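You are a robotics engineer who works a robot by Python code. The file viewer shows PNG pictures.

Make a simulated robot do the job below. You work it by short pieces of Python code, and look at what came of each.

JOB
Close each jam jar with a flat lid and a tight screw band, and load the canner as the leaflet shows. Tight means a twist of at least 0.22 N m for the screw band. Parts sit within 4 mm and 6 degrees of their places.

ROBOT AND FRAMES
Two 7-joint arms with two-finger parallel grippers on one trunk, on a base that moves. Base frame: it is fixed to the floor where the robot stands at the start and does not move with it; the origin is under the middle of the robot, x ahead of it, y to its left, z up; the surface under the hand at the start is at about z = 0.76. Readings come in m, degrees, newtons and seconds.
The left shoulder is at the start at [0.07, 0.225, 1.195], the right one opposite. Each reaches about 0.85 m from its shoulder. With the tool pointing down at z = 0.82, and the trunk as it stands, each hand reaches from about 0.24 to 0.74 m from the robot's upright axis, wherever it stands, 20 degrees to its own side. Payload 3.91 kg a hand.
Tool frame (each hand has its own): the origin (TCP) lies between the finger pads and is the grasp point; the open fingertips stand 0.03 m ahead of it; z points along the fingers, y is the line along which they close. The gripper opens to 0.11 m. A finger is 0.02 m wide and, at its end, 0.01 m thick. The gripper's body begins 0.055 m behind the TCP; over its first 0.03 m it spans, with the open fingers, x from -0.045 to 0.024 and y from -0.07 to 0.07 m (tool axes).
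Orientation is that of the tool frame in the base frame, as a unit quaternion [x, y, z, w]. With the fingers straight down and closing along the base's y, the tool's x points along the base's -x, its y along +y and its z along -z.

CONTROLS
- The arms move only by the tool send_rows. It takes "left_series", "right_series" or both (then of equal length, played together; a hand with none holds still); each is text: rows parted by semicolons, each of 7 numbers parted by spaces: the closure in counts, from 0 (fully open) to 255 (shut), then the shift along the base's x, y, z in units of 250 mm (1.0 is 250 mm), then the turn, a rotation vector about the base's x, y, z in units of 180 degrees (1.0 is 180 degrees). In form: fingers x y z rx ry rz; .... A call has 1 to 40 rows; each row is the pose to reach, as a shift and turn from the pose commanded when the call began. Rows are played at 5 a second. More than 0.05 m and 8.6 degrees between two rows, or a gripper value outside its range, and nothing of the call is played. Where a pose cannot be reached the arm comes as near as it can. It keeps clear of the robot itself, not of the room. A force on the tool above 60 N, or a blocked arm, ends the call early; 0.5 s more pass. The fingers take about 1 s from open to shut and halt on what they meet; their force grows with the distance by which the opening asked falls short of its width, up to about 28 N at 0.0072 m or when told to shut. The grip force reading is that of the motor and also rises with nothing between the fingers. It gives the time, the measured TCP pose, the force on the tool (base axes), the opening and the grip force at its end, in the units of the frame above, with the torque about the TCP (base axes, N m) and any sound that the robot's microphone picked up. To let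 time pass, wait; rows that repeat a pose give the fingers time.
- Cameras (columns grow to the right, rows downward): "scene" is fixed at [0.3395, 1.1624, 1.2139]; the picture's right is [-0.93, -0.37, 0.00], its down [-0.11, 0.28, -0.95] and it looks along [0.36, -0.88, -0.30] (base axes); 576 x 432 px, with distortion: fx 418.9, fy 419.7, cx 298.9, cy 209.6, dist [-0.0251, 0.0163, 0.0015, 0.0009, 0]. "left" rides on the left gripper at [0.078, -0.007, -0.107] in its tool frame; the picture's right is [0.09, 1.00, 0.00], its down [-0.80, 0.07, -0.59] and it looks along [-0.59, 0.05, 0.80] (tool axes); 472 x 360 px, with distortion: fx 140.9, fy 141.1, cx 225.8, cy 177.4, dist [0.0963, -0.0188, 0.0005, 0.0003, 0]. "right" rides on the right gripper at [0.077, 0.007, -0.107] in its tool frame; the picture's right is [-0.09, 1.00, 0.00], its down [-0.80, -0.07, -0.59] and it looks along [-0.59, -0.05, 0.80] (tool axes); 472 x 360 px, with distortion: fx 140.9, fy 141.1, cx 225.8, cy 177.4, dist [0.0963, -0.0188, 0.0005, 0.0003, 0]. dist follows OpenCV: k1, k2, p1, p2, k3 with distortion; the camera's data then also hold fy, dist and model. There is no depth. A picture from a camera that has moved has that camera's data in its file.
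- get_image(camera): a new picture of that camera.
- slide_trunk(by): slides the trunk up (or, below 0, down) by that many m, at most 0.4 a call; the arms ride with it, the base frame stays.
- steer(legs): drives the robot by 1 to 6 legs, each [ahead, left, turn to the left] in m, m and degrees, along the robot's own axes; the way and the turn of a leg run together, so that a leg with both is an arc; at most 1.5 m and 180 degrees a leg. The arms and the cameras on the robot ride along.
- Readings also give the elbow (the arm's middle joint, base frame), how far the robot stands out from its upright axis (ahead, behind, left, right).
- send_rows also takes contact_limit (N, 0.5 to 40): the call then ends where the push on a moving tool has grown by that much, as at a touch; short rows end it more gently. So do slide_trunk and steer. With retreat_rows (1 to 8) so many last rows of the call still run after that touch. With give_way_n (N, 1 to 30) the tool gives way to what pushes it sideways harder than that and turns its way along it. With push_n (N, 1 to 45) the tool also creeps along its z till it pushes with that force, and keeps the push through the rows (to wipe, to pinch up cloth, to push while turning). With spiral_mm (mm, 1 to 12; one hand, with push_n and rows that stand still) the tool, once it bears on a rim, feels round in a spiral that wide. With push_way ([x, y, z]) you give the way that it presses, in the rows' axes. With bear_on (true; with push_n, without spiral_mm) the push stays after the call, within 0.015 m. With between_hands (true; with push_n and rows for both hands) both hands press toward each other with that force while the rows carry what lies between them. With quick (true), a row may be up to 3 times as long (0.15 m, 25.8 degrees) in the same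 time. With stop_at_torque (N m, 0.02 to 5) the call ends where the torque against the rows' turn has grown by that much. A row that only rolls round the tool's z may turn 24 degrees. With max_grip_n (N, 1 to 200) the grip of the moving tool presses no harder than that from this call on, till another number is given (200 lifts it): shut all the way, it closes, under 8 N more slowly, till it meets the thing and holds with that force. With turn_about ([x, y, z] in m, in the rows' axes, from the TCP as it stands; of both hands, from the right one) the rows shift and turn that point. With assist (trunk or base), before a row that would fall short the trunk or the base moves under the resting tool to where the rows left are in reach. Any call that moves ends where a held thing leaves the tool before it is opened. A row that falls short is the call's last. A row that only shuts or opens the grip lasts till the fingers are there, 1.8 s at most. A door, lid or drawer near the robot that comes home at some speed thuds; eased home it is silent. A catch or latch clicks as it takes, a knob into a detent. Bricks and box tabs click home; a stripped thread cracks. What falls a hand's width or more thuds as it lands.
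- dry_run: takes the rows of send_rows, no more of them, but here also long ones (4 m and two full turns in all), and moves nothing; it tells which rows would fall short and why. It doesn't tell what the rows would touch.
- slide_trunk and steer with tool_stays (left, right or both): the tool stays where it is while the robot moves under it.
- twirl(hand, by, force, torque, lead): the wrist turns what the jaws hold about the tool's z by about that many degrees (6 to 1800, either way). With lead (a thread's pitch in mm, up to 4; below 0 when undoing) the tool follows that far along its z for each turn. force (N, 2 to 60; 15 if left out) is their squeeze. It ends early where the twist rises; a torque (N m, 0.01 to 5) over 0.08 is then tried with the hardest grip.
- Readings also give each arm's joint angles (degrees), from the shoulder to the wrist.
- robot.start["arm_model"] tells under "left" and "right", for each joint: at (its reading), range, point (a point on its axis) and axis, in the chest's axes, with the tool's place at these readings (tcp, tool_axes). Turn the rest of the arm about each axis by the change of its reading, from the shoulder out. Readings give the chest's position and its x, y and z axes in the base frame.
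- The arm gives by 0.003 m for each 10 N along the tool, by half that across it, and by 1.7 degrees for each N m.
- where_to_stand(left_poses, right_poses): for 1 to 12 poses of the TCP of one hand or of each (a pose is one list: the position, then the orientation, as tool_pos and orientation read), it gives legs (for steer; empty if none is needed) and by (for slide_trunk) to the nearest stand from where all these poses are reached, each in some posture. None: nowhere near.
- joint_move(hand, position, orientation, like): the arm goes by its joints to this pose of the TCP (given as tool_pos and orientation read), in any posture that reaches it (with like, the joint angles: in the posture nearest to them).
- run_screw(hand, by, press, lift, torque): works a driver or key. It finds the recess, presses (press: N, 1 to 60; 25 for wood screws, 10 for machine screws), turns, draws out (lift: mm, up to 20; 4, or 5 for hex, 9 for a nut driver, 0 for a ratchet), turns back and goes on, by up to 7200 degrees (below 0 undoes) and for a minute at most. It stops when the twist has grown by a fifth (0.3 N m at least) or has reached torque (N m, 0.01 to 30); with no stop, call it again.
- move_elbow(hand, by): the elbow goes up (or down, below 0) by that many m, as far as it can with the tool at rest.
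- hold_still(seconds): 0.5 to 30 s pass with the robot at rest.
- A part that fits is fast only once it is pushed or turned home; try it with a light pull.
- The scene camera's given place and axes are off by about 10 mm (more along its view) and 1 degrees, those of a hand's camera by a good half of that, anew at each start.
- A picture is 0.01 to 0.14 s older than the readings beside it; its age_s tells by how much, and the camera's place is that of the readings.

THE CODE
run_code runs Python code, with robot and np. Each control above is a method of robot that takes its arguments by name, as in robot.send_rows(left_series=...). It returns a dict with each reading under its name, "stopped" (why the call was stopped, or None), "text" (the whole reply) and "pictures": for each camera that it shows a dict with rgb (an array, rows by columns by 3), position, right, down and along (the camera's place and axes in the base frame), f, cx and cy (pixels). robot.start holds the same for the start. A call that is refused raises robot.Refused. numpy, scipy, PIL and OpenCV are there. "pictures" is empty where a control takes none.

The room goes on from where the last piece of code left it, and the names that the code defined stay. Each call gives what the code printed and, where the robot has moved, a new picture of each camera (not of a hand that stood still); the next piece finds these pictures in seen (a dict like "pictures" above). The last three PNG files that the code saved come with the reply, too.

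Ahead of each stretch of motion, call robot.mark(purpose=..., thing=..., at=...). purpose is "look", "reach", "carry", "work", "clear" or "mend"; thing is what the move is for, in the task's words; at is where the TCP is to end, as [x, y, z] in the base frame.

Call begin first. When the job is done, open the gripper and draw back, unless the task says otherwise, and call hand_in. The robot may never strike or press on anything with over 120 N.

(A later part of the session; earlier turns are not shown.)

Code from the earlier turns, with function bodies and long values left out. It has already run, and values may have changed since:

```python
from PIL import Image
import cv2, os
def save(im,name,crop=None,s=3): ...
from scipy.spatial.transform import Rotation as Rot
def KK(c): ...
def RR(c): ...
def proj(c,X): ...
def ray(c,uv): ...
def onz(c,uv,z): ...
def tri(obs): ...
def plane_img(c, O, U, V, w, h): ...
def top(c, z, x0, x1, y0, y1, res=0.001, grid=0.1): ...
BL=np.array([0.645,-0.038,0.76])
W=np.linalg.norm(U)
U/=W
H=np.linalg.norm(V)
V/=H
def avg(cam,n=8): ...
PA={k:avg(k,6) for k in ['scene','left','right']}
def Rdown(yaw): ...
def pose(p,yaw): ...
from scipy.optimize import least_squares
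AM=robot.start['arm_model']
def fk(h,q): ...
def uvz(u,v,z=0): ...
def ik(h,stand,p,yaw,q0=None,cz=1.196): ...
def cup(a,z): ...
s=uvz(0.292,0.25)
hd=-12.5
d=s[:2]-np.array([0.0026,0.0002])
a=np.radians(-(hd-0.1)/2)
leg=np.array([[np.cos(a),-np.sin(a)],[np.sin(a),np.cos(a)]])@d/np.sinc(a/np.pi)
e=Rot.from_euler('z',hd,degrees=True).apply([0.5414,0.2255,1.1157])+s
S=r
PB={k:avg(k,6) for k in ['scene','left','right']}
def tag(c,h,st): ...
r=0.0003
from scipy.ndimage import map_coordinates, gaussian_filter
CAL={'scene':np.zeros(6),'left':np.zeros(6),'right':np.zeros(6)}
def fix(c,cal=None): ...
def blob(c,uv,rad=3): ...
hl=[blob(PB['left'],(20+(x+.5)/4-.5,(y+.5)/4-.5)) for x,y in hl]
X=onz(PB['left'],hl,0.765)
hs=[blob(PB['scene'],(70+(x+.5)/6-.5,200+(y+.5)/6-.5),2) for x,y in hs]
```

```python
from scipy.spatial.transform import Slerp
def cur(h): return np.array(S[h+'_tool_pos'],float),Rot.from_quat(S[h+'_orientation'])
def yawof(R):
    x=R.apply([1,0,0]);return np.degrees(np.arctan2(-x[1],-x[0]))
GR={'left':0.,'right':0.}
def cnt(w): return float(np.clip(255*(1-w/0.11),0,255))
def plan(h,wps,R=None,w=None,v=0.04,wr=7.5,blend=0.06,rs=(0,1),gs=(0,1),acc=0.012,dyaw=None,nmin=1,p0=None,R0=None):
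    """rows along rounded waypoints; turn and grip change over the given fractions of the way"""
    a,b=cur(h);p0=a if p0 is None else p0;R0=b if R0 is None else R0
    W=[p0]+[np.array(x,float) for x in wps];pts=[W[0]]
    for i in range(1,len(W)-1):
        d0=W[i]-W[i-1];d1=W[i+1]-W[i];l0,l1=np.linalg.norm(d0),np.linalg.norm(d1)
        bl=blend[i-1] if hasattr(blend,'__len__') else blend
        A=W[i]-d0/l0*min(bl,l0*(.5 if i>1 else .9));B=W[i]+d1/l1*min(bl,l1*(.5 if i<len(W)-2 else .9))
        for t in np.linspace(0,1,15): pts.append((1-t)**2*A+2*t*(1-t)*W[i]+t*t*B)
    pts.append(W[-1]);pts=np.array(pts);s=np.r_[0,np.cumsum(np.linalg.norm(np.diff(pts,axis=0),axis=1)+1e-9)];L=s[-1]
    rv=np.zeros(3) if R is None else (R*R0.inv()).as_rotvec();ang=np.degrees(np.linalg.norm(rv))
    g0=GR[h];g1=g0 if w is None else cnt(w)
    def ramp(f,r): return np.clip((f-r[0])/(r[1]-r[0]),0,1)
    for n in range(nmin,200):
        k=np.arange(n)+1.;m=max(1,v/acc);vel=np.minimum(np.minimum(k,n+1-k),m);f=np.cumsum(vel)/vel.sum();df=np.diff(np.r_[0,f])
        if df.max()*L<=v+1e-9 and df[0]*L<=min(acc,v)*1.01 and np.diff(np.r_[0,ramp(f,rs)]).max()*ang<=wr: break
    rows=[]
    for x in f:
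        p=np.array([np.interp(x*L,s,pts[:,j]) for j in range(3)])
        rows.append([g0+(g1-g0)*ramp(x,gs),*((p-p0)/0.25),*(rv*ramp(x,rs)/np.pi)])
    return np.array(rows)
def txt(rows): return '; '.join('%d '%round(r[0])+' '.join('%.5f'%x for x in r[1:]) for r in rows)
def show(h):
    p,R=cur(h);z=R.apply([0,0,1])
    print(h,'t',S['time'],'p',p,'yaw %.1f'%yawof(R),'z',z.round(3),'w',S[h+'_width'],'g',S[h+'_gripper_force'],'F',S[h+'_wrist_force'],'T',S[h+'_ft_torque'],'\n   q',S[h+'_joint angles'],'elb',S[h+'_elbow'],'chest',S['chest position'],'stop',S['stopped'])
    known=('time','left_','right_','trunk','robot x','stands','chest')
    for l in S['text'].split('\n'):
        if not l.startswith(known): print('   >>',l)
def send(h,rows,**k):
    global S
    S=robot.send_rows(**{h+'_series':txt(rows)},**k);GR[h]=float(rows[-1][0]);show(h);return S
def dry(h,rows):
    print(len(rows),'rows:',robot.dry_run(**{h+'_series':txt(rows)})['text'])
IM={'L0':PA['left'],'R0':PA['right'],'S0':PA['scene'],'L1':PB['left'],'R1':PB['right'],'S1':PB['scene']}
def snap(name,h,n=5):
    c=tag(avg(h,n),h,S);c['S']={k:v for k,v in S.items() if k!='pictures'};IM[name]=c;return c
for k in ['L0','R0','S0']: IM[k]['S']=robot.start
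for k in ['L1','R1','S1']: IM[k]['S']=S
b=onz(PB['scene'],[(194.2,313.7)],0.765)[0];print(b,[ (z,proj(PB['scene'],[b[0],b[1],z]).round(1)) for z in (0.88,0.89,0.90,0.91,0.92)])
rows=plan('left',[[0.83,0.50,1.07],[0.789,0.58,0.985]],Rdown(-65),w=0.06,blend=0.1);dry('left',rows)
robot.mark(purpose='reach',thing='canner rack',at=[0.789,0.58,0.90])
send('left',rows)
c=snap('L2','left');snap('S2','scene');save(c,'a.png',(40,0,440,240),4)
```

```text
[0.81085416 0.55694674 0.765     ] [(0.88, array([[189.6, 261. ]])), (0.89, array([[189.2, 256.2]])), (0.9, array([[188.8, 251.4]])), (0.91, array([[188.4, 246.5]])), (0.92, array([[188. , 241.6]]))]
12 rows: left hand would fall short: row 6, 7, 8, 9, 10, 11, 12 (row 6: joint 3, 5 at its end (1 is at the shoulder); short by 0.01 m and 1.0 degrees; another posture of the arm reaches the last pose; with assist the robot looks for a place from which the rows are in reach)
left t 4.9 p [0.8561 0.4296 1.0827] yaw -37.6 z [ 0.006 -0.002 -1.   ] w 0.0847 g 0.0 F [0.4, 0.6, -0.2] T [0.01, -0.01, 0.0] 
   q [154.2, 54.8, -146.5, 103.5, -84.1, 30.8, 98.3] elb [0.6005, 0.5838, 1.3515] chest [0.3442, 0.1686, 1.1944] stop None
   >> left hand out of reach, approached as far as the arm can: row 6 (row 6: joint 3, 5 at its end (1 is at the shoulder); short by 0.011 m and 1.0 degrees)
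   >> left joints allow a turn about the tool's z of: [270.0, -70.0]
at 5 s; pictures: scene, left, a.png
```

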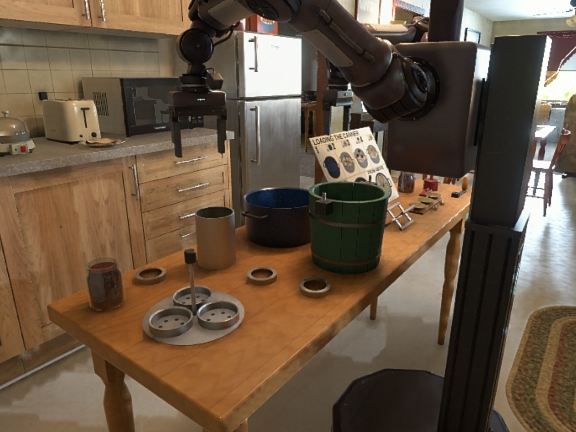

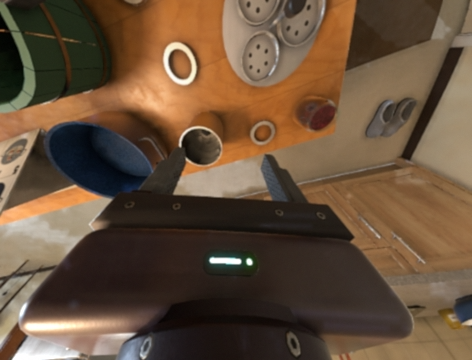

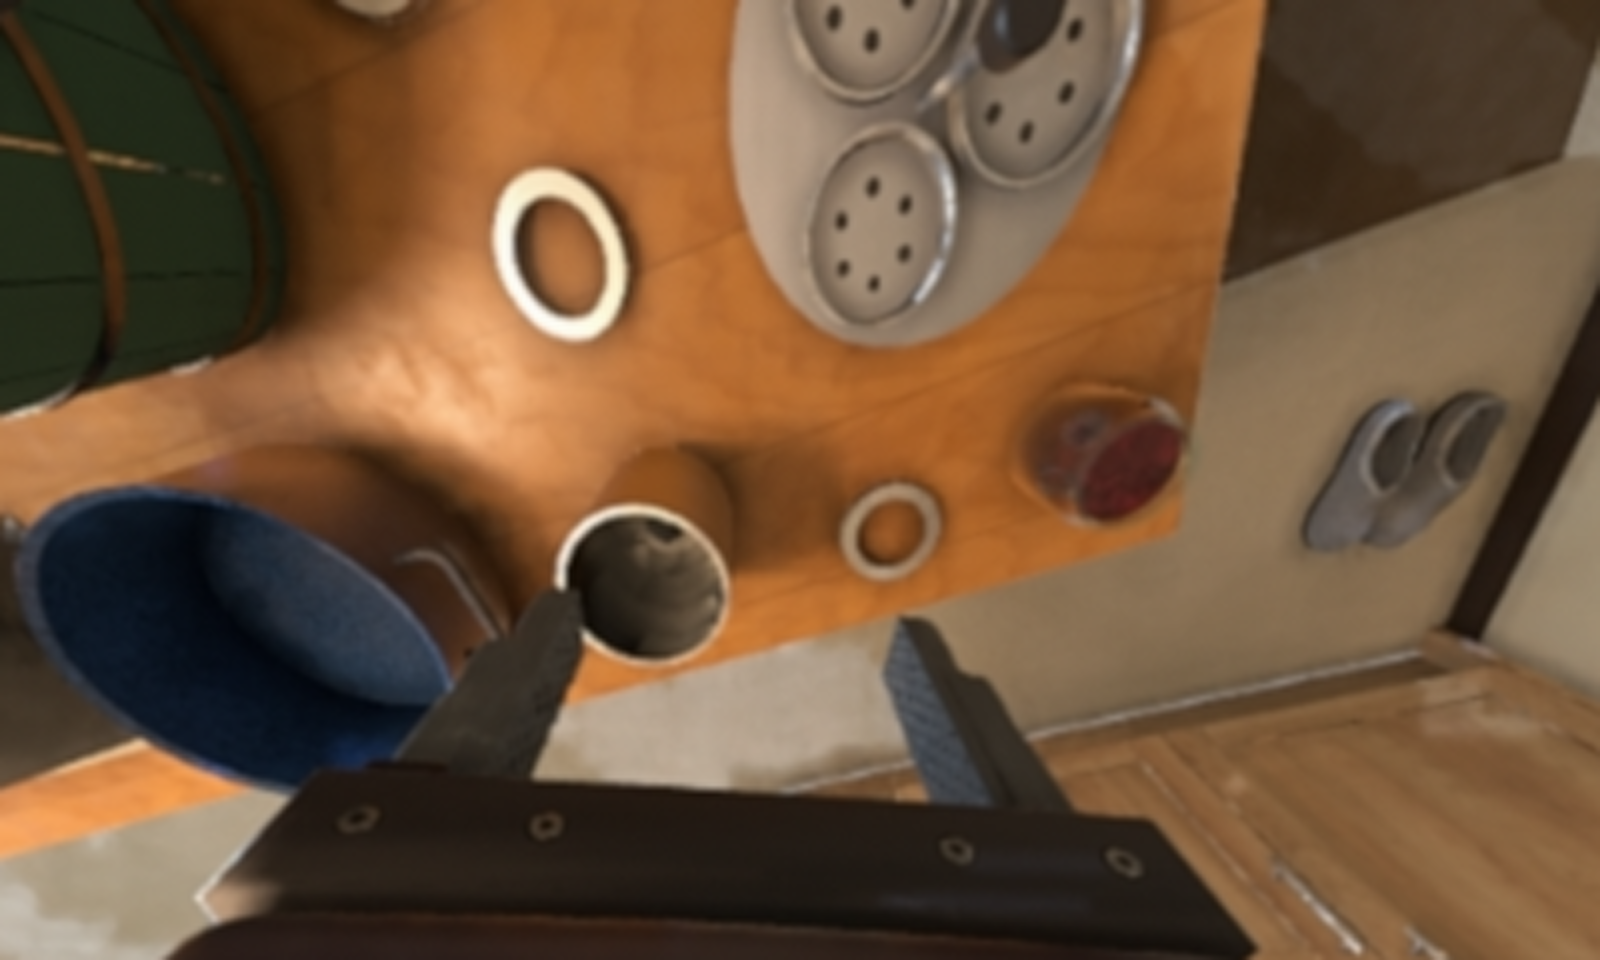

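```python
def ikc(h,p,R,q0=None,dz=0):
    Rc=np.array(S['chest axes']).T;pc_=np.array(S['chest position'])+[0,0,dz]
    pl=Rc.T@(np.array(p)-pc_);Rl=Rc.T@R.as_matrix()
    rg=np.array(AM[h]['range']);q0=np.clip(np.array(S[h+'_joint angles'] if q0 is None else q0),rg[:,0]+.5,rg[:,1]-.5)
    def f(q):
        a,R_,_=fk(h,q);return np.r_[(a-pl)*1000,Rot.from_matrix(R_@Rl.T).as_rotvec()*200,(q-q0)*0.003]
    s=least_squares(f,q0,bounds=(rg[:,0],rg[:,1]),max_nfev=25)
    return np.linalg.norm(s.fun[:6]),s.x,(Rc@fk(h,s.x)[2].T).T+pc_
import time
t0=time.time()
for dz in (0,0.05,0.1):
  for p in [[.789,.58,.895],[.789,.58,.95],[.789,.58,1.0],[.789,.58,1.05],[.87,.5,1.05],[.87,.35,1.05],[.605,.39,.79],[.605,.39,.9],[.605,.39,.96],[.74,.385,.96],[.98,.61,.86],[.98,.61,1.0],[.99,.47,.79]]:
    e,q,pts=ikc('left',p,Rdown(-60),dz=dz);print(dz,p,round(e,1),q.round(0),pts[3].round(2))
  for p in [[.68,-.55,.86],[.68,-.55,1.0],[.535,-.535,.86],[.535,-.535,1.0],[.58,-.3,1.0],[.64,-.1,1.05],[.455,-.28,.81],[.455,-.28,.95],[.41,-.44,.81],[.41,-.44,.9]]:
    e,q,pts=ikc('right',p,Rdown(20),dz=dz);print(dz,'R',p,round(e,1),q.round(0),pts[3].round(2))
print(time.time()-t0)
```

```text
0 [0.789, 0.58, 0.895] 0.0 [ 104.   94. -110.  101.  -84.   -2.   50.] [0.52 0.66 1.19]
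0 [0.789, 0.58, 0.95] 44.3 [ 140.   83. -147.   95.  -84.    6.   52.] [0.56 0.65 1.22]
0 [0.789, 0.58, 1.0] 73.9 [ 142.   78. -147.   92.  -84.   11.   52.] [0.57 0.64 1.24]
0 [0.789, 0.58, 1.05] 101.3 [ 146.   74. -147.   91.  -84.   15.   53.] [0.57 0.63 1.26]
0 [0.87, 0.5, 1.05] 11.4 [ 147.   62. -147.   93.  -84.   23.   63.] [0.6  0.6  1.32]
0 [0.87, 0.35, 1.05] 0.0 [ 141.   44. -140.  101.  -74.   32.   88.] [0.64 0.53 1.36]
0 [0.605, 0.39, 0.79] 0.0 [ 103.   81. -147.  139.  -56.  -30.   90.] [0.57 0.64 1.19]
0 [0.605, 0.39, 0.9] 34.1 [ 67.  89. -81. 144. -84.  -4.  97.] [0.54 0.66 1.19]
0 [0.605, 0.39, 0.96] 52.3 [ 147.   77. -147.  144.  -84.   16.  104.] [0.57 0.64 1.26]
0 [0.74, 0.385, 0.96] 0.0 [ 139.   72. -139.  131.  -80.   10.   96.] [0.59 0.63 1.27]
0 [0.98, 0.61, 0.86] 0.0 [  98.   47. -144.   42.  -59.   38.   46.] [0.7  0.53 1.21]
0 [0.98, 0.61, 1.0] 0.0 [ 114.   45. -147.   39.  -79.   41.   32.] [0.7  0.52 1.27]
0 [0.99, 0.47, 0.79] 0.0 [  95.   36. -147.   54.  -44.   33.   72.] [0.73 0.48 1.2 ]
0 R [0.68, -0.55, 0.86] 0.0 [ 101.   53. -147.   43.  -58.   38.   55.] [ 0.49 -0.34  1.21]
0 R [0.68, -0.55, 1.0] 0.0 [ 116.   50. -147.   37.  -82.   38.   38.] [ 0.48 -0.33  1.27]
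0 R [0.535, -0.535, 0.86] 0.0 [ 113.   88. -128.   71.  -76.    5.   40.] [ 0.31 -0.37  1.19]
0 R [0.535, -0.535, 1.0] 0.0 [ -3. 111. -12.  76. -80.  24.  44.] [ 0.31 -0.35  1.29]
0 R [0.58, -0.3, 1.0] 54.1 [ 147.   72. -147.  117.  -84.   14.   95.] [ 0.36 -0.36  1.27]
0 R [0.64, -0.1, 1.05] 0.0 [ 135.   51. -114.  131.  -82.   29.  133.] [ 0.45 -0.32  1.33]
0 R [0.455, -0.28, 0.81] 0.0 [  99.  115. -125.  130.  -72.  -20.   70.] [ 0.18 -0.32  1.16]
0 R [0.455, -0.28, 0.95] 0.0 [ 71. 120. -71. 142. -84.   7.  82.] [ 0.17 -0.31  1.24]
0 R [0.41, -0.44, 0.81] 0.0 [  92.  117. -114.  102.  -69.   -6.   42.] [ 0.18 -0.31  1.18]
0 R [0.41, -0.44, 0.9] 0.0 [ 83. 120. -92. 108. -82.   0.  45.] [ 0.16 -0.3   1.21]
0.05 [0.789, 0.58, 0.895] 0.0 [ 132.   92. -147.   98.  -75.   -3.   49.] [0.52 0.66 1.23]
0.05 [0.789, 0.58, 0.95] 0.0 [ 89.  93. -95. 101. -84.  -1.  50.] [0.52 0.66 1.24]
0.05 [0.789, 0.58, 1.0] 44.3 [ 140.   83. -147.   95.  -84.    6.   52.] [0.56 0.65 1.27]
0.05 [0.789, 0.58, 1.05] 73.9 [ 142.   78. -147.   92.  -84.   11.   52.] [0.57 0.64 1.29]
0.05 [0.87, 0.5, 1.05] 0.0 [ 142.   65. -147.   94.  -81.   20.   64.] [0.6  0.61 1.35]
0.05 [0.87, 0.35, 1.05] 0.0 [ 136.   45. -143.  103.  -67.   27.   91.] [0.65 0.53 1.4 ]
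0.05 [0.605, 0.39, 0.79] 0.0 [  92.   73. -147.  131.  -42.  -32.   86.] [0.61 0.62 1.23]
0.05 [0.605, 0.39, 0.9] 10.2 [-19.  80.  -5. 144. -84. -23.  94.] [0.52 0.66 1.19]
0.05 [0.605, 0.39, 0.96] 37.8 [ 125.   88. -137.  144.  -84.   -1.   98.] [0.54 0.65 1.25]
0.05 [0.74, 0.385, 0.96] 0.0 [ 132.   70. -143.  129.  -72.    3.   95.] [0.6  0.62 1.31]
0.05 [0.98, 0.61, 0.86] 0.0 [  91.   44. -147.   39.  -48.   41.   53.] [0.71 0.52 1.24]
0.05 [0.98, 0.61, 1.0] 0.0 [ 110.   47. -146.   43.  -71.   39.   38.] [0.7  0.53 1.31]
0.05 [0.99, 0.47, 0.79] 0.0 [  86.   33. -147.   46.  -39.   34.   74.] [0.73 0.46 1.21]
0.05 R [0.68, -0.55, 0.86] 0.0 [  85.   50. -130.   30.  -62.   34.   47.] [ 0.5  -0.33  1.21]
0.05 R [0.68, -0.55, 1.0] 0.0 [ 108.   53. -136.   37.  -80.   31.   40.] [ 0.48 -0.34  1.29]
0.05 R [0.535, -0.535, 0.86] 0.0 [ 104.   85. -131.   69.  -65.   10.   43.] [ 0.33 -0.37  1.24]
0.05 R [0.535, -0.535, 1.0] 0.0 [ -2. 102. -10.  75. -81.  15.  43.] [ 0.31 -0.36  1.3 ]
0.05 R [0.58, -0.3, 1.0] 30.4 [ 143.   79. -147.  118.  -84.    6.   92.] [ 0.34 -0.37  1.28]
0.05 R [0.64, -0.1, 1.05] 0.0 [ 127.   51. -116.  132.  -79.   20.  134.] [ 0.46 -0.33  1.36]
0.05 R [0.455, -0.28, 0.81] 0.0 [  90.  106. -130.  124.  -55.  -21.   68.] [ 0.22 -0.34  1.23]
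0.05 R [0.455, -0.28, 0.95] 0.0 [ 68. 118. -82. 140. -75.  -3.  80.] [ 0.18 -0.31  1.29]
0.05 R [0.41, -0.44, 0.81] 0.0 [  86.  110. -121.   98.  -56.   -4.   44.] [ 0.2  -0.33  1.24]
0.05 R [0.41, -0.44, 0.9] 0.0 [  93.  119. -106.  105.  -77.   -5.   43.] [ 0.17 -0.31  1.23]
0.1 [0.789, 0.58, 0.895] 0.0 [ 118.   86. -147.   96.  -61.   -1.   51.] [0.55 0.65 1.3 ]
0.1 [0.789, 0.58, 0.95] 0.0 [ 133.   93. -147.   99.  -77.   -4.   49.] [0.52 0.66 1.28]
0.1 [0.789, 0.58, 1.0] 0.0 [ 89.  93. -95. 101. -84.  -1.  50.] [0.52 0.66 1.29]
0.1 [0.789, 0.58, 1.05] 44.3 [ 140.   83. -147.   95.  -84.    6.   52.] [0.56 0.65 1.32]
0.1 [0.87, 0.5, 1.05] 0.0 [ 135.   66. -147.   95.  -74.   16.   65.] [0.61 0.61 1.38]
0.1 [0.87, 0.35, 1.05] 0.0 [ 130.   45. -144.  103.  -61.   22.   93.] [0.67 0.53 1.43]
0.1 [0.605, 0.39, 0.79] 0.0 [  82.   64. -147.  122.  -31.  -32.   85.] [0.64 0.6  1.26]
0.1 [0.605, 0.39, 0.9] 0.0 [ 106.   83. -147.  140.  -59.  -29.   91.] [0.56 0.65 1.29]
0.1 [0.605, 0.39, 0.96] 15.7 [-14.  82.  -8. 144. -84. -19.  95.] [0.52 0.66 1.25]
0.1 [0.74, 0.385, 0.96] 0.0 [ 120.   69. -141.  125.  -66.   -4.   93.] [0.62 0.61 1.34]
0.1 [0.98, 0.61, 0.86] 0.0 [  81.   40. -147.   30.  -40.   45.   58.] [0.71 0.5  1.24]
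0.1 [0.98, 0.61, 1.0] 0.0 [ 104.   48. -144.   43.  -65.   38.   42.] [0.7  0.53 1.33]
0.1 [0.99, 0.47, 0.79] 0.0 [  75.   27. -147.   33.  -33.   38.   76.] [0.73 0.44 1.21]
0.1 R [0.68, -0.55, 0.86] 0.0 [  73.   43. -131.   17.  -54.   43.   51.] [ 0.52 -0.3   1.21]
0.1 R [0.68, -0.55, 1.0] 0.0 [ 102.   54. -134.   38.  -73.   31.   43.] [ 0.48 -0.34  1.32]
0.1 R [0.535, -0.535, 0.86] 0.0 [  94.   79. -135.   65.  -52.   16.   49.] [ 0.36 -0.37  1.28]
0.1 R [0.535, -0.535, 1.0] 0.1 [-10.  91.   2.  71. -84.   3.  39.] [ 0.31 -0.37  1.3 ]
0.1 R [0.58, -0.3, 1.0] 3.7 [ 140.   89. -147.  119.  -84.   -3.   87.] [ 0.31 -0.37  1.29]
0.1 R [0.64, -0.1, 1.05] 0.0 [ 120.   51. -120.  131.  -74.   11.  134.] [ 0.48 -0.33  1.39]
0.1 R [0.455, -0.28, 0.81] 0.0 [  82.   96. -135.  117.  -41.  -20.   69.] [ 0.27 -0.36  1.28]
0.1 R [0.455, -0.28, 0.95] 0.0 [ 101.  118. -117.  134.  -81.  -16.   74.] [ 0.17 -0.31  1.26]
0.1 R [0.41, -0.44, 0.81] 0.0 [  86.  103. -133.   92.  -44.   -1.   46.] [ 0.23 -0.35  1.28]
0.1 R [0.41, -0.44, 0.9] 0.0 [  92.  116. -116.  101.  -67.   -6.   42.] [ 0.18 -0.32  1.28]
1.9054005146026611
at 5 s; pictures: none, as the robot has not moved
```

```python
def ok(h,rows):
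    t=robot.dry_run(**{h+'_series':txt(rows)})['text'];print(len(rows),'rows:',t);return 'short' not in t
def go(h,rows,**k):
    if not ok(h,rows): raise RuntimeError('dry run short')
    return send(h,rows,**k)
robot.mark(purpose='reach',thing='canner rack',at=[0.789,0.58,0.90])
S=robot.slide_trunk(by=0.10,tool_stays='both');show('left');show('right')
rows=plan('left',[[0.82,0.52,1.02],[0.789,0.58,0.965]],Rdown(-65),w=0.06,blend=0.1)
go('left',rows)
c=snap('L3','left');snap('S3','scene');save(c,'a.png',(40,0,440,240),4)
```

```text
left t 7.1 p [0.8559 0.4318 1.0825] yaw -37.4 z [ 0.003 -0.003 -1.   ] w 0.0847 g 0.0 F [0.6, -0.3, 0.4] T [0.03, 0.01, 0.01] 
   q [142.0, 60.3, -146.8, 107.2, -74.3, 19.2, 102.7] elb [0.6201, 0.5969, 1.4094] chest [0.3451, 0.1691, 1.2945] stop None
right t 7.1 p [ 0.6983 -0.0908  1.0754] yaw -12.6 z [-0.004 -0.004 -1.   ] w 0.11 g 0.1 F [-1.2, 0.4, 0.2] T [0.0, -0.06, -0.01] 
   q [122.5, 44.2, -118.7, 121.7, -73.9, 16.6, 164.1] elb [0.507, -0.2988, 1.4083] chest [0.3451, 0.1691, 1.2945] stop None
8 rows: every row is in reach
left t 9.8 p [0.7855 0.578  0.9662] yaw -64.7 z [ 0.002 -0.001 -1.   ] w 0.0602 g 0.1 F [-0.1, 0.3, -0.1] T [-0.02, -0.03, -0.03] 
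   q [122.1, 96.4, -131.2, 103.3, -81.5, -5.5, 45.6] elb [0.5131, 0.6648, 1.2761] chest [0.3431, 0.1696, 1.2952] stop None
   >> left joints allow a turn about the tool's z of: [210.0, -120.0]
at 10 s; pictures: scene, left, a.png
```

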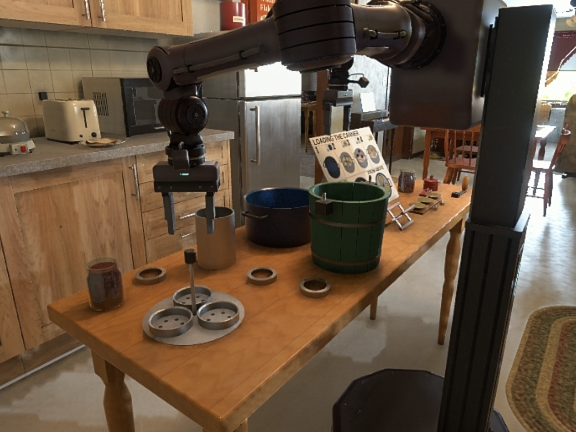

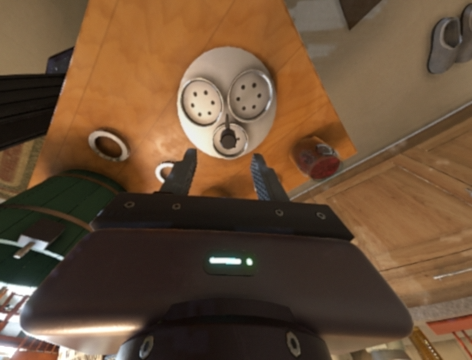

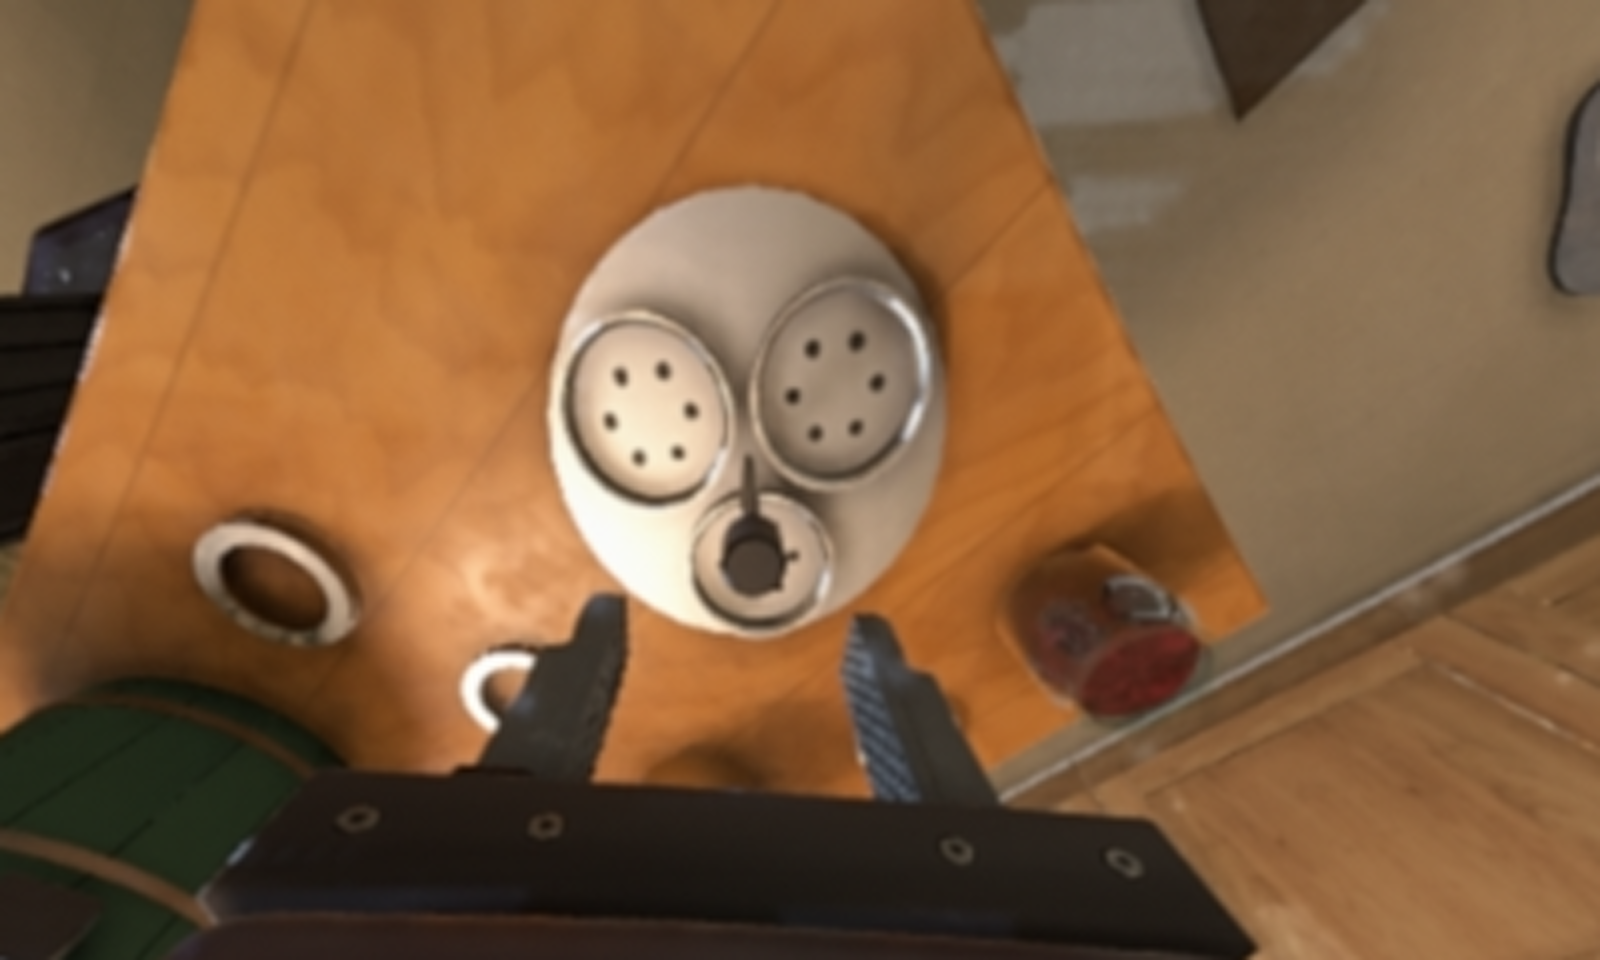

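```python
def incam(c):
    R=Rot.from_quat(c['tq']).as_matrix();return R.T@(c['position']-c['tp']),RR(c)@R
for k,c in IM.items():
    if c['h']!='scene': a,b=incam(c);print(k,a.round(4),b.round(3).ravel())
save(IM['L3'],'a.png',(150,120,310,230),10)
save(IM['S3'],'b.png',(130,140,260,280),9)
save(IM['L1'],'c.png',(80,130,360,250),6)
```

```text
L0 [ 0.0774 -0.0045 -0.1077] [ 0.085  0.996  0.    -0.801  0.068 -0.594 -0.592  0.05   0.804]
R0 [ 0.0762  0.0092 -0.1069] [-0.089  0.996 -0.001 -0.801 -0.072 -0.594 -0.592 -0.052  0.805]
L1 [ 0.0773 -0.0069 -0.107 ] [ 0.086  0.996 -0.001 -0.802  0.069 -0.594 -0.592  0.052  0.804]
R1 [ 0.0789  0.0079 -0.1067] [-0.086  0.996 -0.    -0.8   -0.07  -0.596 -0.593 -0.051  0.803]
L2 [ 0.0766 -0.0052 -0.1069] [ 0.087  0.996 -0.    -0.802  0.07  -0.594 -0.592  0.052  0.805]
L3 [ 0.0782 -0.0038 -0.106 ] [ 0.087  0.996 -0.001 -0.803  0.07  -0.592 -0.59   0.052  0.806]
at 10 s; pictures: a.png, b.png, c.png
```

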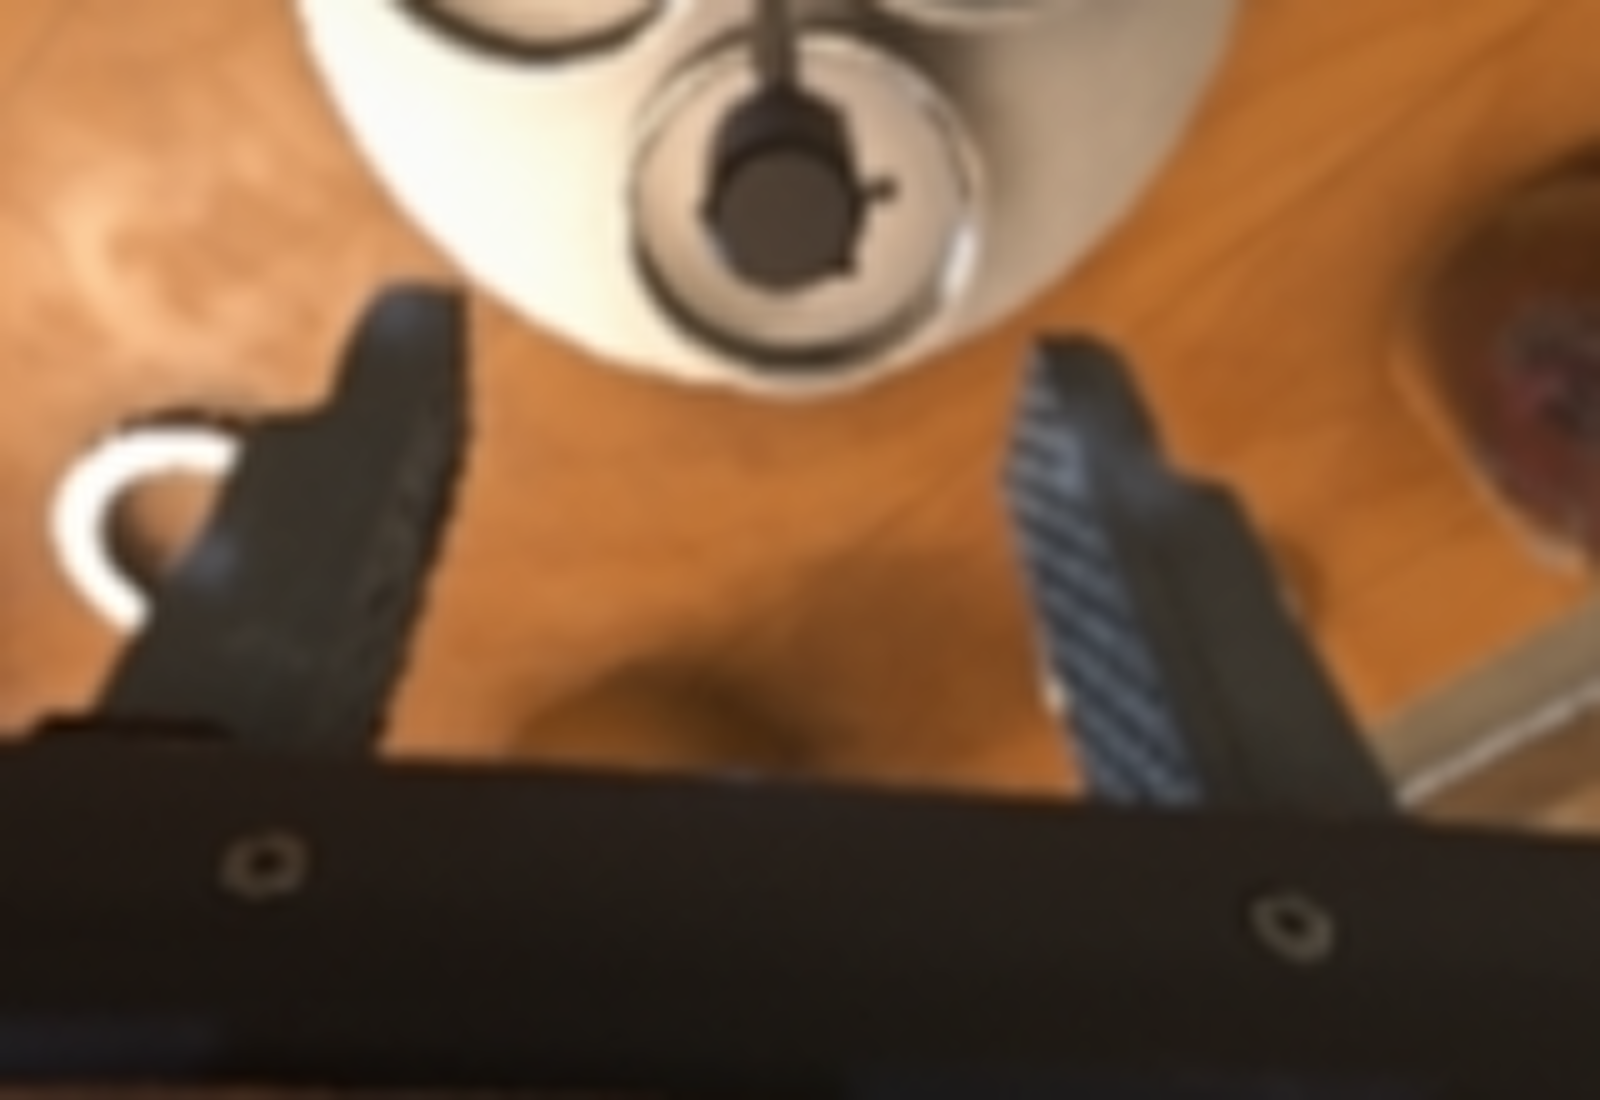

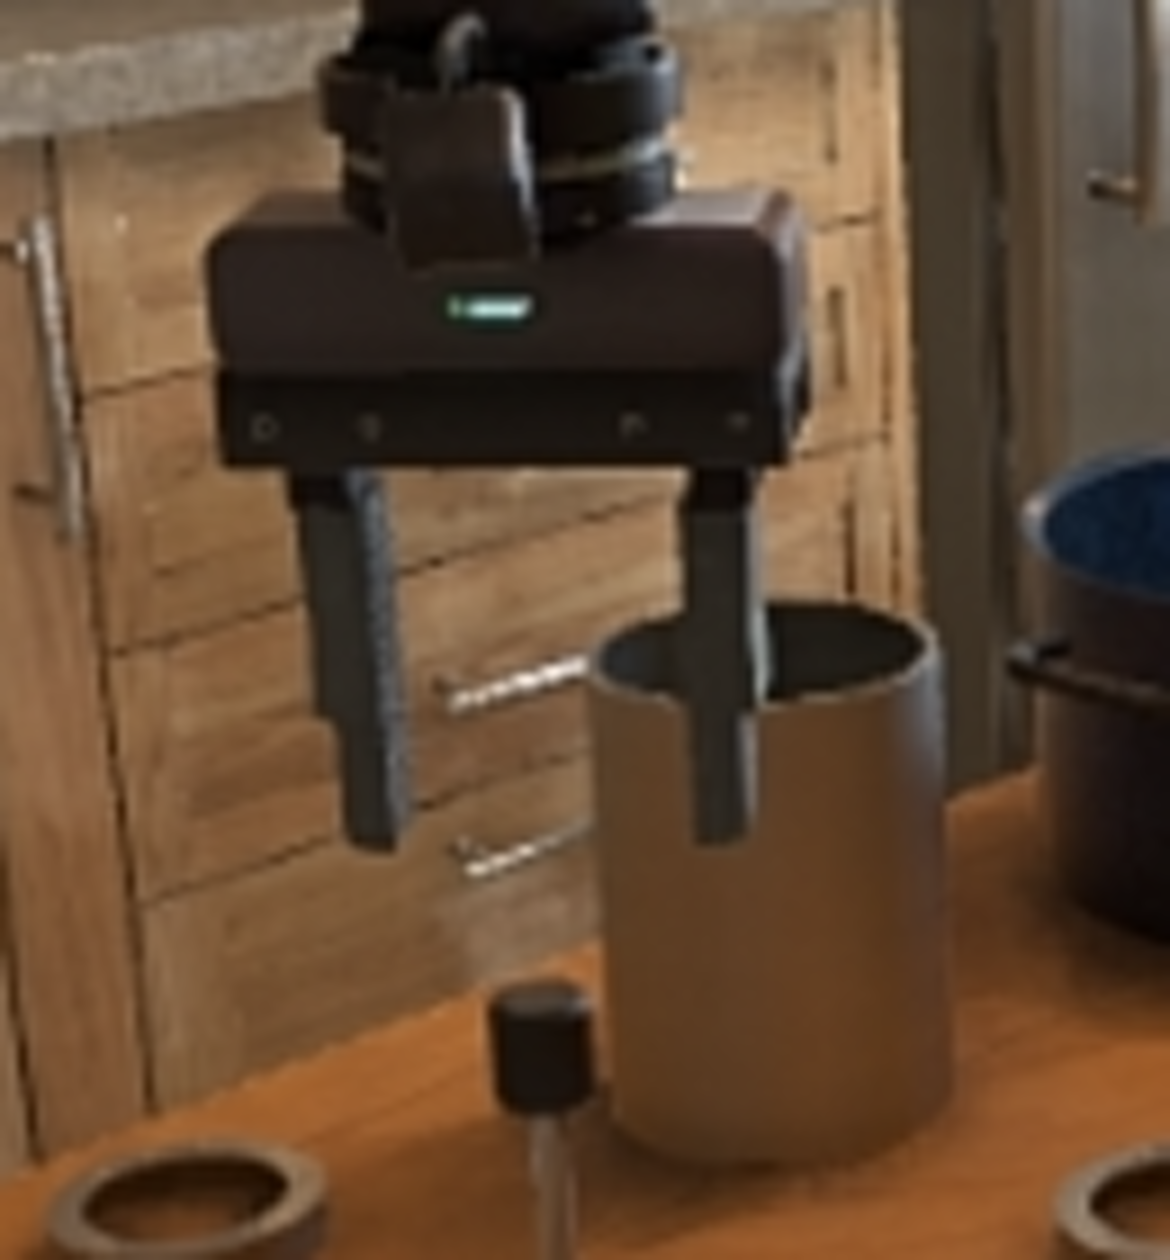

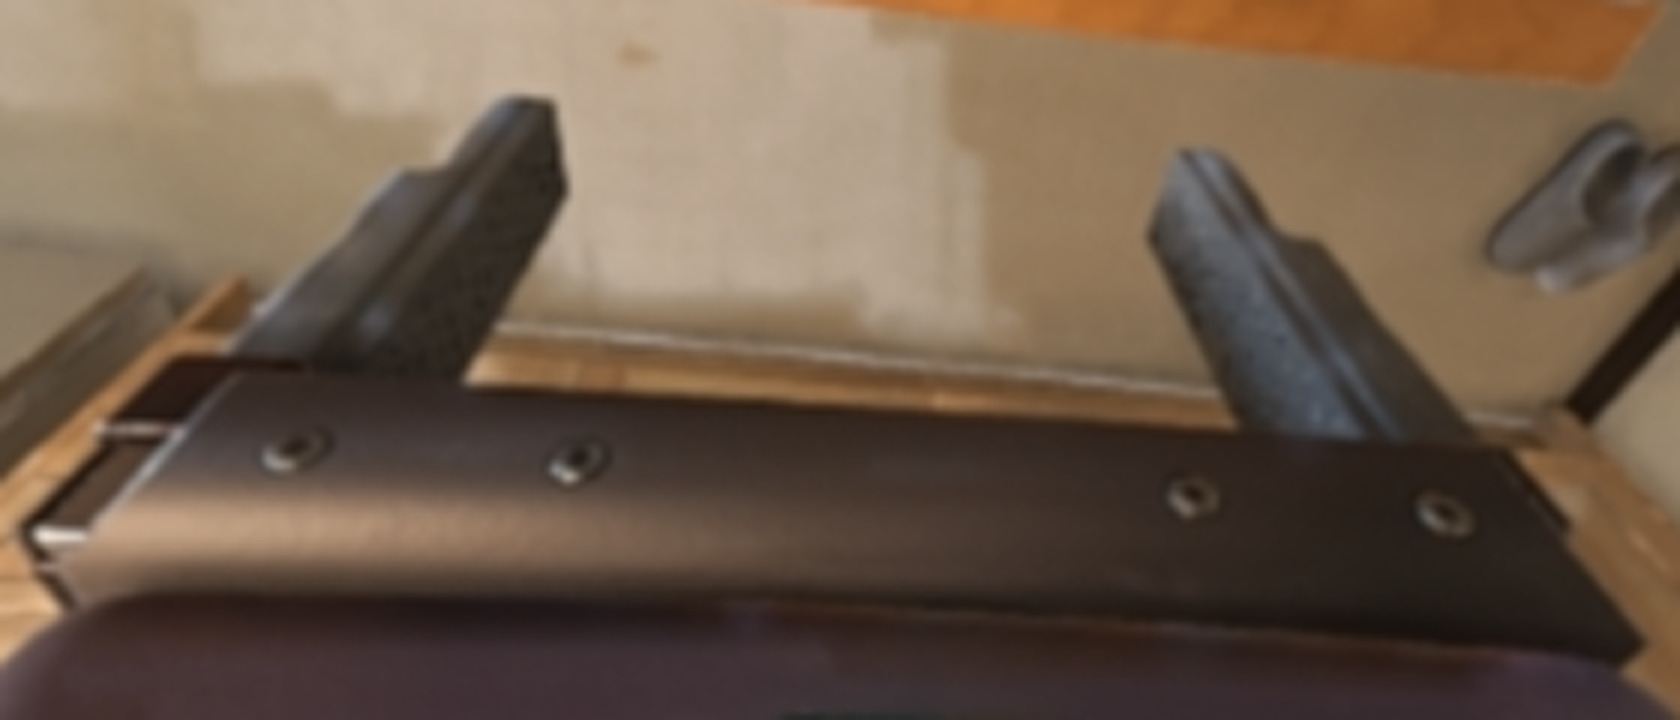

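```python
def px(x,y,x0,y0,s): return np.array([x0+(x+.5)/s-.5,y0+(y+.5)/s-.5])
def orth(R): u,_,vt=np.linalg.svd(R);return u@vt
MNT={}
def upd_mnt():
    for h,sg in (('left',1),('right',-1)):
        L=[incam(c) for c in IM.values() if c['h']==h]
        nom=np.array([0.078,-0.007,-0.107]) if h=='left' else np.array([0.077,0.007,-0.107])
        m=np.mean([l[0] for l in L],0)
        MNT[h]=(np.clip(m,nom-.0004,nom+.0004),orth(np.mean([l[1] for l in L],0)))
upd_mnt()
def toolpose(c):
    p,Rm=MNT[c['h']];Rt=orth(RR(c)).T@Rm;return c['position']-Rt@p,Rt
PR={}  # name -> value
PRI={} # name -> (mean, sigma)
OBS={}
def par(n,v,s=None):
    PR[n]=np.atleast_1d(np.array(v,float))
    PRI[n]=(PR[n].copy(),np.ones(len(PR[n]))*(0.05 if s is None else np.array(s)))
par('scene',np.zeros(6),[.01,.01,.02,.02,.02,.02]);par('left',np.zeros(6),[.005]*3+[.01]*3);par('right',np.zeros(6),[.005]*3+[.01]*3)
def addp(key,img,fn,uv,s=0.3): OBS[key]=('p',img,fn,np.atleast_2d(np.array(uv,float)),s)
def addc(key,img,fn,uv,s=0.5): OBS[key]=('c',img,fn,np.atleast_2d(np.array(uv,float)),s)
def nrm(c,uv): return np.c_[cv2.undistortPointsIter(np.array(uv,float)[:,None,:],KK(c),np.array(c['dist']),None,None,(3,100,1e-9))[:,0,:],np.ones(len(uv))]
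def cres(c,cir,uv,nn=None):
    x,y,z,r=cir;d=(nrm(c,uv) if nn is None else nn)@RR(c);X=c['position']+d*((z-c['position'][2])/d[:,2])[:,None]
    a=np.arctan2(X[:,1]-y,X[:,0]-x)
    f=lambda a:proj(c,np.c_[x+r*np.cos(a),y+r*np.sin(a),np.full(len(a),z)])
    p=f(a);t=f(a+1e-3)-p;t/=np.linalg.norm(t,axis=1)[:,None]+1e-12
    return (uv-p)[:,0]*t[:,1]-(uv-p)[:,1]*t[:,0]
def solve(free=None,keys=None,verbose=True):
    free=list(PR) if free is None else free;keys=list(OBS) if keys is None else keys
    ix=np.cumsum([0]+[len(PR[n]) for n in free]);NN={k:nrm(IM[OBS[k][1]],OBS[k][3]) for k in keys if OBS[k][0]=='c'}
    def res(x,det=False):
        Q=dict(PR)
        for i,n in enumerate(free): Q[n]=x[ix[i]:ix[i+1]]
        C={};out={}
        for k in keys:
            t,img,fn,uv,s=OBS[k]
            if img not in C:
                C[img]=fix(IM[img],Q)
                if 'd'+img in Q: C[img]['position']=C[img]['position']+Q['d'+img]
            out[k]=((proj(C[img],fn(Q))-uv).ravel() if t=='p' else cres(C[img],fn(Q),uv,NN[k]))/s
        if det: return out
        return np.concatenate(list(out.values())+[(Q[n]-PRI[n][0])/PRI[n][1] for n in free])
    x0=np.concatenate([PR[n] for n in free]);so=least_squares(res,x0,loss='soft_l1',f_scale=1.5,x_scale=0.01,max_nfev=30)
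    sd=np.sqrt(np.diag(np.linalg.pinv(so.jac.T@so.jac)))
    for i,n in enumerate(free):
        PR[n]=so.x[ix[i]:ix[i+1]]
        if verbose: print(n,PR[n].round(4),'+-',(sd[ix[i]:ix[i+1]]*1000).round(1))
    for h in CAL: CAL[h]=PR[h]
    if verbose: print({k:round(float(np.sqrt((v**2).mean())*OBS[k][4]),2) for k,v in res(so.x,True).items()})
np.set_printoptions(suppress=True,linewidth=170)
def e2(a): return np.array([np.cos(a),np.sin(a)])
par('rack0',[0.789,0.58,0.764,np.radians(-53)],[.05,.05,.005,.5]);par('rackg',[0.054,0.02,np.radians(30)],[.01,.01,.5])
def holes(Q,n='rack0'):
    x,y,z,a=Q[n];R,r,ph=Q['rackg']
    return np.array([[*(np.array([x,y])+R*e2(a+i*2*np.pi/3)+r*e2(a+ph+j*np.pi/3)),z] for i in range(3) for j in range(6)])
def addholes(img,uvs,n='rack0',s=0.2,off=(0,0),rad=3):
    c=fix(IM[img]);uvs=np.array([blob(c,u,rad) for u in uvs]);H=holes(PR,n);X=onz(c,uvs,H[0,2])[:,:2]+off
    D=np.linalg.norm(X[:,None]-H[None,:,:2],axis=2);idx=D.argmin(1);print(img,idx,(D.min(1)*1000).round(1))
    addp('holes'+img,img,lambda Q,idx=idx:holes(Q,n)[idx],uvs,s)
addholes('L1',hl)
addholes('L2',[px(x,y,40,0,4) for x,y in [(872,187),(905,204),(904,253),(873,283),(843,268),(841,220),(833,17),(871,40),(993,113),(1026,131),(1066,92),(1074,28)]])
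addholes('L3',[px(x,y,40,0,4) for x,y in [(620,376),(663,370),(691,410),(678,452),(638,457),(610,420),(812,348),(856,341),(877,382),(855,428),(815,433),(793,396)]])
addholes('S1',[hs[i] for i in (4,5,6,7,8,9,10,11)],off=(-0.019,0.018),rad=2,s=0.3)
addholes('L0',proj(IM['L0'],[[0.95-y*.0005,0.72-(x-600)*.0005,.765] for x,y in [(878,395),(919,388),(942,422),(926,458),(888,466),(865,433)]]),rad=1.6,s=0.4)
par('tip',[0.01,0.0,0.03],[0.001,0.0005,0.0007]);par('screw',[0.02,0.025,0.046,-0.063],0.01)
def intool(img,fn):
    def g(Q):
        p,R=toolpose(IM[img]);return p+Q.get('d'+img,0)+np.array(fn(Q))@R.T
    return g
def tips(w): return lambda Q:[[sx*Q['tip'][0],sy*(w/2+Q['tip'][1]),Q['tip'][2]] for sy in(-1,1) for sx in (1,-1)]
scr=lambda Q:[[Q['screw'][0],y,Q['screw'][3]] for y in (-Q['screw'][2],-Q['screw'][1],Q['screw'][1],Q['screw'][2])]
addp('tipL1','L1',intool('L1',tips(.11)),[px(x,y,80,130,6) for x,y in [(552,99),(568,188),(1178,150),(1147,237)]],0.5)
addp('tipL3','L3',intool('L3',tips(.0602)),[px(x,y,150,120,10) for x,y in [(468,287),(473,435),(1036,335),(1003,478)]],0.5)
addp('scrL1','L1',intool('L1',scr),[px(x,y,80,130,6) for x,y in [(295,448),(577,460),(1193,495),(1445,512)]],0.4)
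addp('scrS3','S3',intool('L3',scr),[px(x,y,130,140,9) for x,y in [(739,420),(631,425),(369,427),(263,427)]],0.4)
par('knob',[0.9])
kn=lambda Q:[[Q['rack0'][0],Q['rack0'][1],Q['knob'][0]]]
addp('knL3','L3',kn,px(782,218,150,120,10),0.4);addp('knS3','S3',kn,px(540,1000,130,140,9),0.4)
solve()
for k in ['L0','L1','L2','L3']: print(k,toolpose(IM[k])[0].round(4),IM[k]['tp'])
```

```text
L1 [ 4  3  2  1  0  5 11 10  8  7  6] [0.9 0.9 0.7 0.5 0.5 0.5 5.7 6.1 6.2 6.  5.9]
L2 [ 3  2  1  0  5  4 17 12 11  6  7  8] [3.8 3.8 4.  4.2 4.  3.8 3.1 3.1 2.1 2.  2.2 2.3]
L3 [15 14 13 12 17 16  9  8  7  6 11 10] [6.8 6.8 7.  7.3 7.1 7.  5.7 6.  6.6 6.6 6.5 6. ]
S1 [ 7  6 11 10 13 12 17 16] [5.5 6.2 6.5 6.7 5.3 7.1 7.8 6.9]
L0 [13 12 17 16 15 14] [3.8 4.9 3.8 3.3 4.8 4.5]
scene [-0.0109 -0.0015 -0.0314  0.0191 -0.0219  0.009 ] +- [5.7 7.5 4.1 9.  7.3 3.4]
left [ 0.0003  0.0042  0.0007 -0.0101 -0.0051 -0.0003] +- [0.2 0.5 1.4 1.4 0.8 1.2]
right [-0. -0.  0.  0.  0.  0.] +- [ 5.  5.  5. 10. 10. 10.]
rack0 [ 0.7888  0.5857  0.7579 -0.9189] +- [0.3 0.5 1.3 1.7]
rackg [0.0522 0.0203 0.5245] +- [0.1 0.1 3.4]
tip [0.009  0.0001 0.0298] +- [0.2 0.3 0.7]
screw [ 0.0206  0.0252  0.0459 -0.0611] +- [0.9 0.3 0.5 1.3]
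knob [0.8968] +- [1.4]
{'holesL1': 0.12, 'holesL2': 0.16, 'holesL3': 0.12, 'holesS1': 0.11, 'holesL0': 0.48, 'tipL1': 0.43, 'tipL3': 0.24, 'scrL1': 0.21, 'scrS3': 0.19, 'knL3': 0.27, 'knS3': 0.13}
L0 [0.5443 0.2274 1.1165] [0.544  0.2255 1.1157]
L1 [0.9195 0.2706 1.1159] [0.9192 0.2709 1.1158]
L2 [0.8578 0.4302 1.0828] [0.8561 0.4296 1.0827]
L3 [0.7877 0.5799 0.9652] [0.7855 0.578  0.9662]
at 10 s; pictures: none, as the robot has not moved
```

```python
def circ(cir,a): return np.c_[cir[0]+cir[3]*np.cos(a),cir[1]+cir[3]*np.sin(a),np.full(len(a),cir[2])]
def edges(c,cir,angs,win=2.5,pol=0,ch=None,thr=4):
    """edge points near a circle; pol>0: value rises outward"""
    a=np.radians(np.array(angs,float));p=proj(c,circ(cir,a));t=proj(c,circ(cir,a+1e-3))-p;t/=np.linalg.norm(t,axis=1)[:,None]+1e-12
    n=np.c_[t[:,1],-t[:,0]];o=proj(c,circ([*cir[:3],cir[3]+1e-4],a))-p;n*=np.sign((n*o).sum(1))[:,None]
    im=gaussian_filter(c['rgb'].astype(float),(0.4,0.4,0));Hh,Ww=im.shape[:2];s=np.arange(-win,win+.01,0.1)
    X=p[:,None,:]+s[None,:,None]*n[:,None,:]
    v=np.stack([map_coordinates(im[...,k],[X[...,1],X[...,0]],order=3,mode='nearest') for k in range(3)],-1)
    g=np.gradient(v,axis=1)*10
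    m=np.linalg.norm(g,axis=2)/1.7 if pol==0 else pol*(g@np.array([1/3]*3 if ch is None else ch))
    j=m.argmax(1);i=np.arange(len(a));good=(j>1)&(j<len(s)-2)&(m[i,j]>thr)&(p[:,0]>3)&(p[:,1]>3)&(p[:,0]<Ww-4)&(p[:,1]<Hh-4)
    return X[i,j][good]
def view(img,cir,half=None,extra=(),pts=None,size=520,draw=True):
    c=fix(IM[img]) if isinstance(img,str) else img;half=half or cir[3]*1.35;res=2*half/size
    im=plane_img(c,[cir[0]+half,cir[1]+half,cir[2]],[0,-res,0],[-res,0,0],size,size).copy()
    def put(X,col,r=0):
        X=np.atleast_2d(X);d=X-c['position'];X=c['position']+d*((cir[2]-c['position'][2])/d[:,2])[:,None]
        for x in X: cv2.circle(im,(int(round((cir[1]+half-x[1])/res)),int(round((cir[0]+half-x[0])/res))),r,col,-1)
    if draw: put(circ(cir,np.radians(np.arange(0,360,5))),(0,255,0),1)
    for e in extra: put(circ(e,np.radians(np.arange(0,360,5))),(0,255,255),1)
    if pts is not None and len(pts): put(onz(c,pts,cir[2]),(255,0,255),1)
    if isinstance(img,str): cv2.putText(im,img,(4,16),0,0.6,(255,255,255),1)
    return im
def sheet(ims,name,n=3):
    ims=list(ims)
    while len(ims)%n and len(ims)>n: ims.append(np.zeros_like(ims[0]))
    Image.fromarray(np.vstack([np.hstack(ims[i:i+n]) for i in range(0,len(ims),n)])).save(name)
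par('pot',[0.808,0.11,0.866,0.114]);par('can',[0.885,0.355,0.895,0.046])
sheet([view(k,PR['pot']) for k in ['L1','L2','R1','S1']]+[view(k,PR['can'],0.08) for k in ['L1','L2','R1','S1']],'a.png',4)
par('bandg',[0.772,0.035,0.024]);par('b1',[0.605,0.39]);par('b2',[0.742,0.383]);par('b3',[0.99,0.48])
def band(n,i=1): return lambda Q:[*Q[n],Q['bandg'][0],Q['bandg'][i]]
sheet([view(k,band(b)(PR),0.06,size=400) for b,ks in [('b1',['L0','L3','S1']),('b2',['L1','L2','R1','S1']),('b3',['L1','L2','S1'])] for k in ks],'b.png',4)
```

```text
at 10 s; pictures: b.png
```

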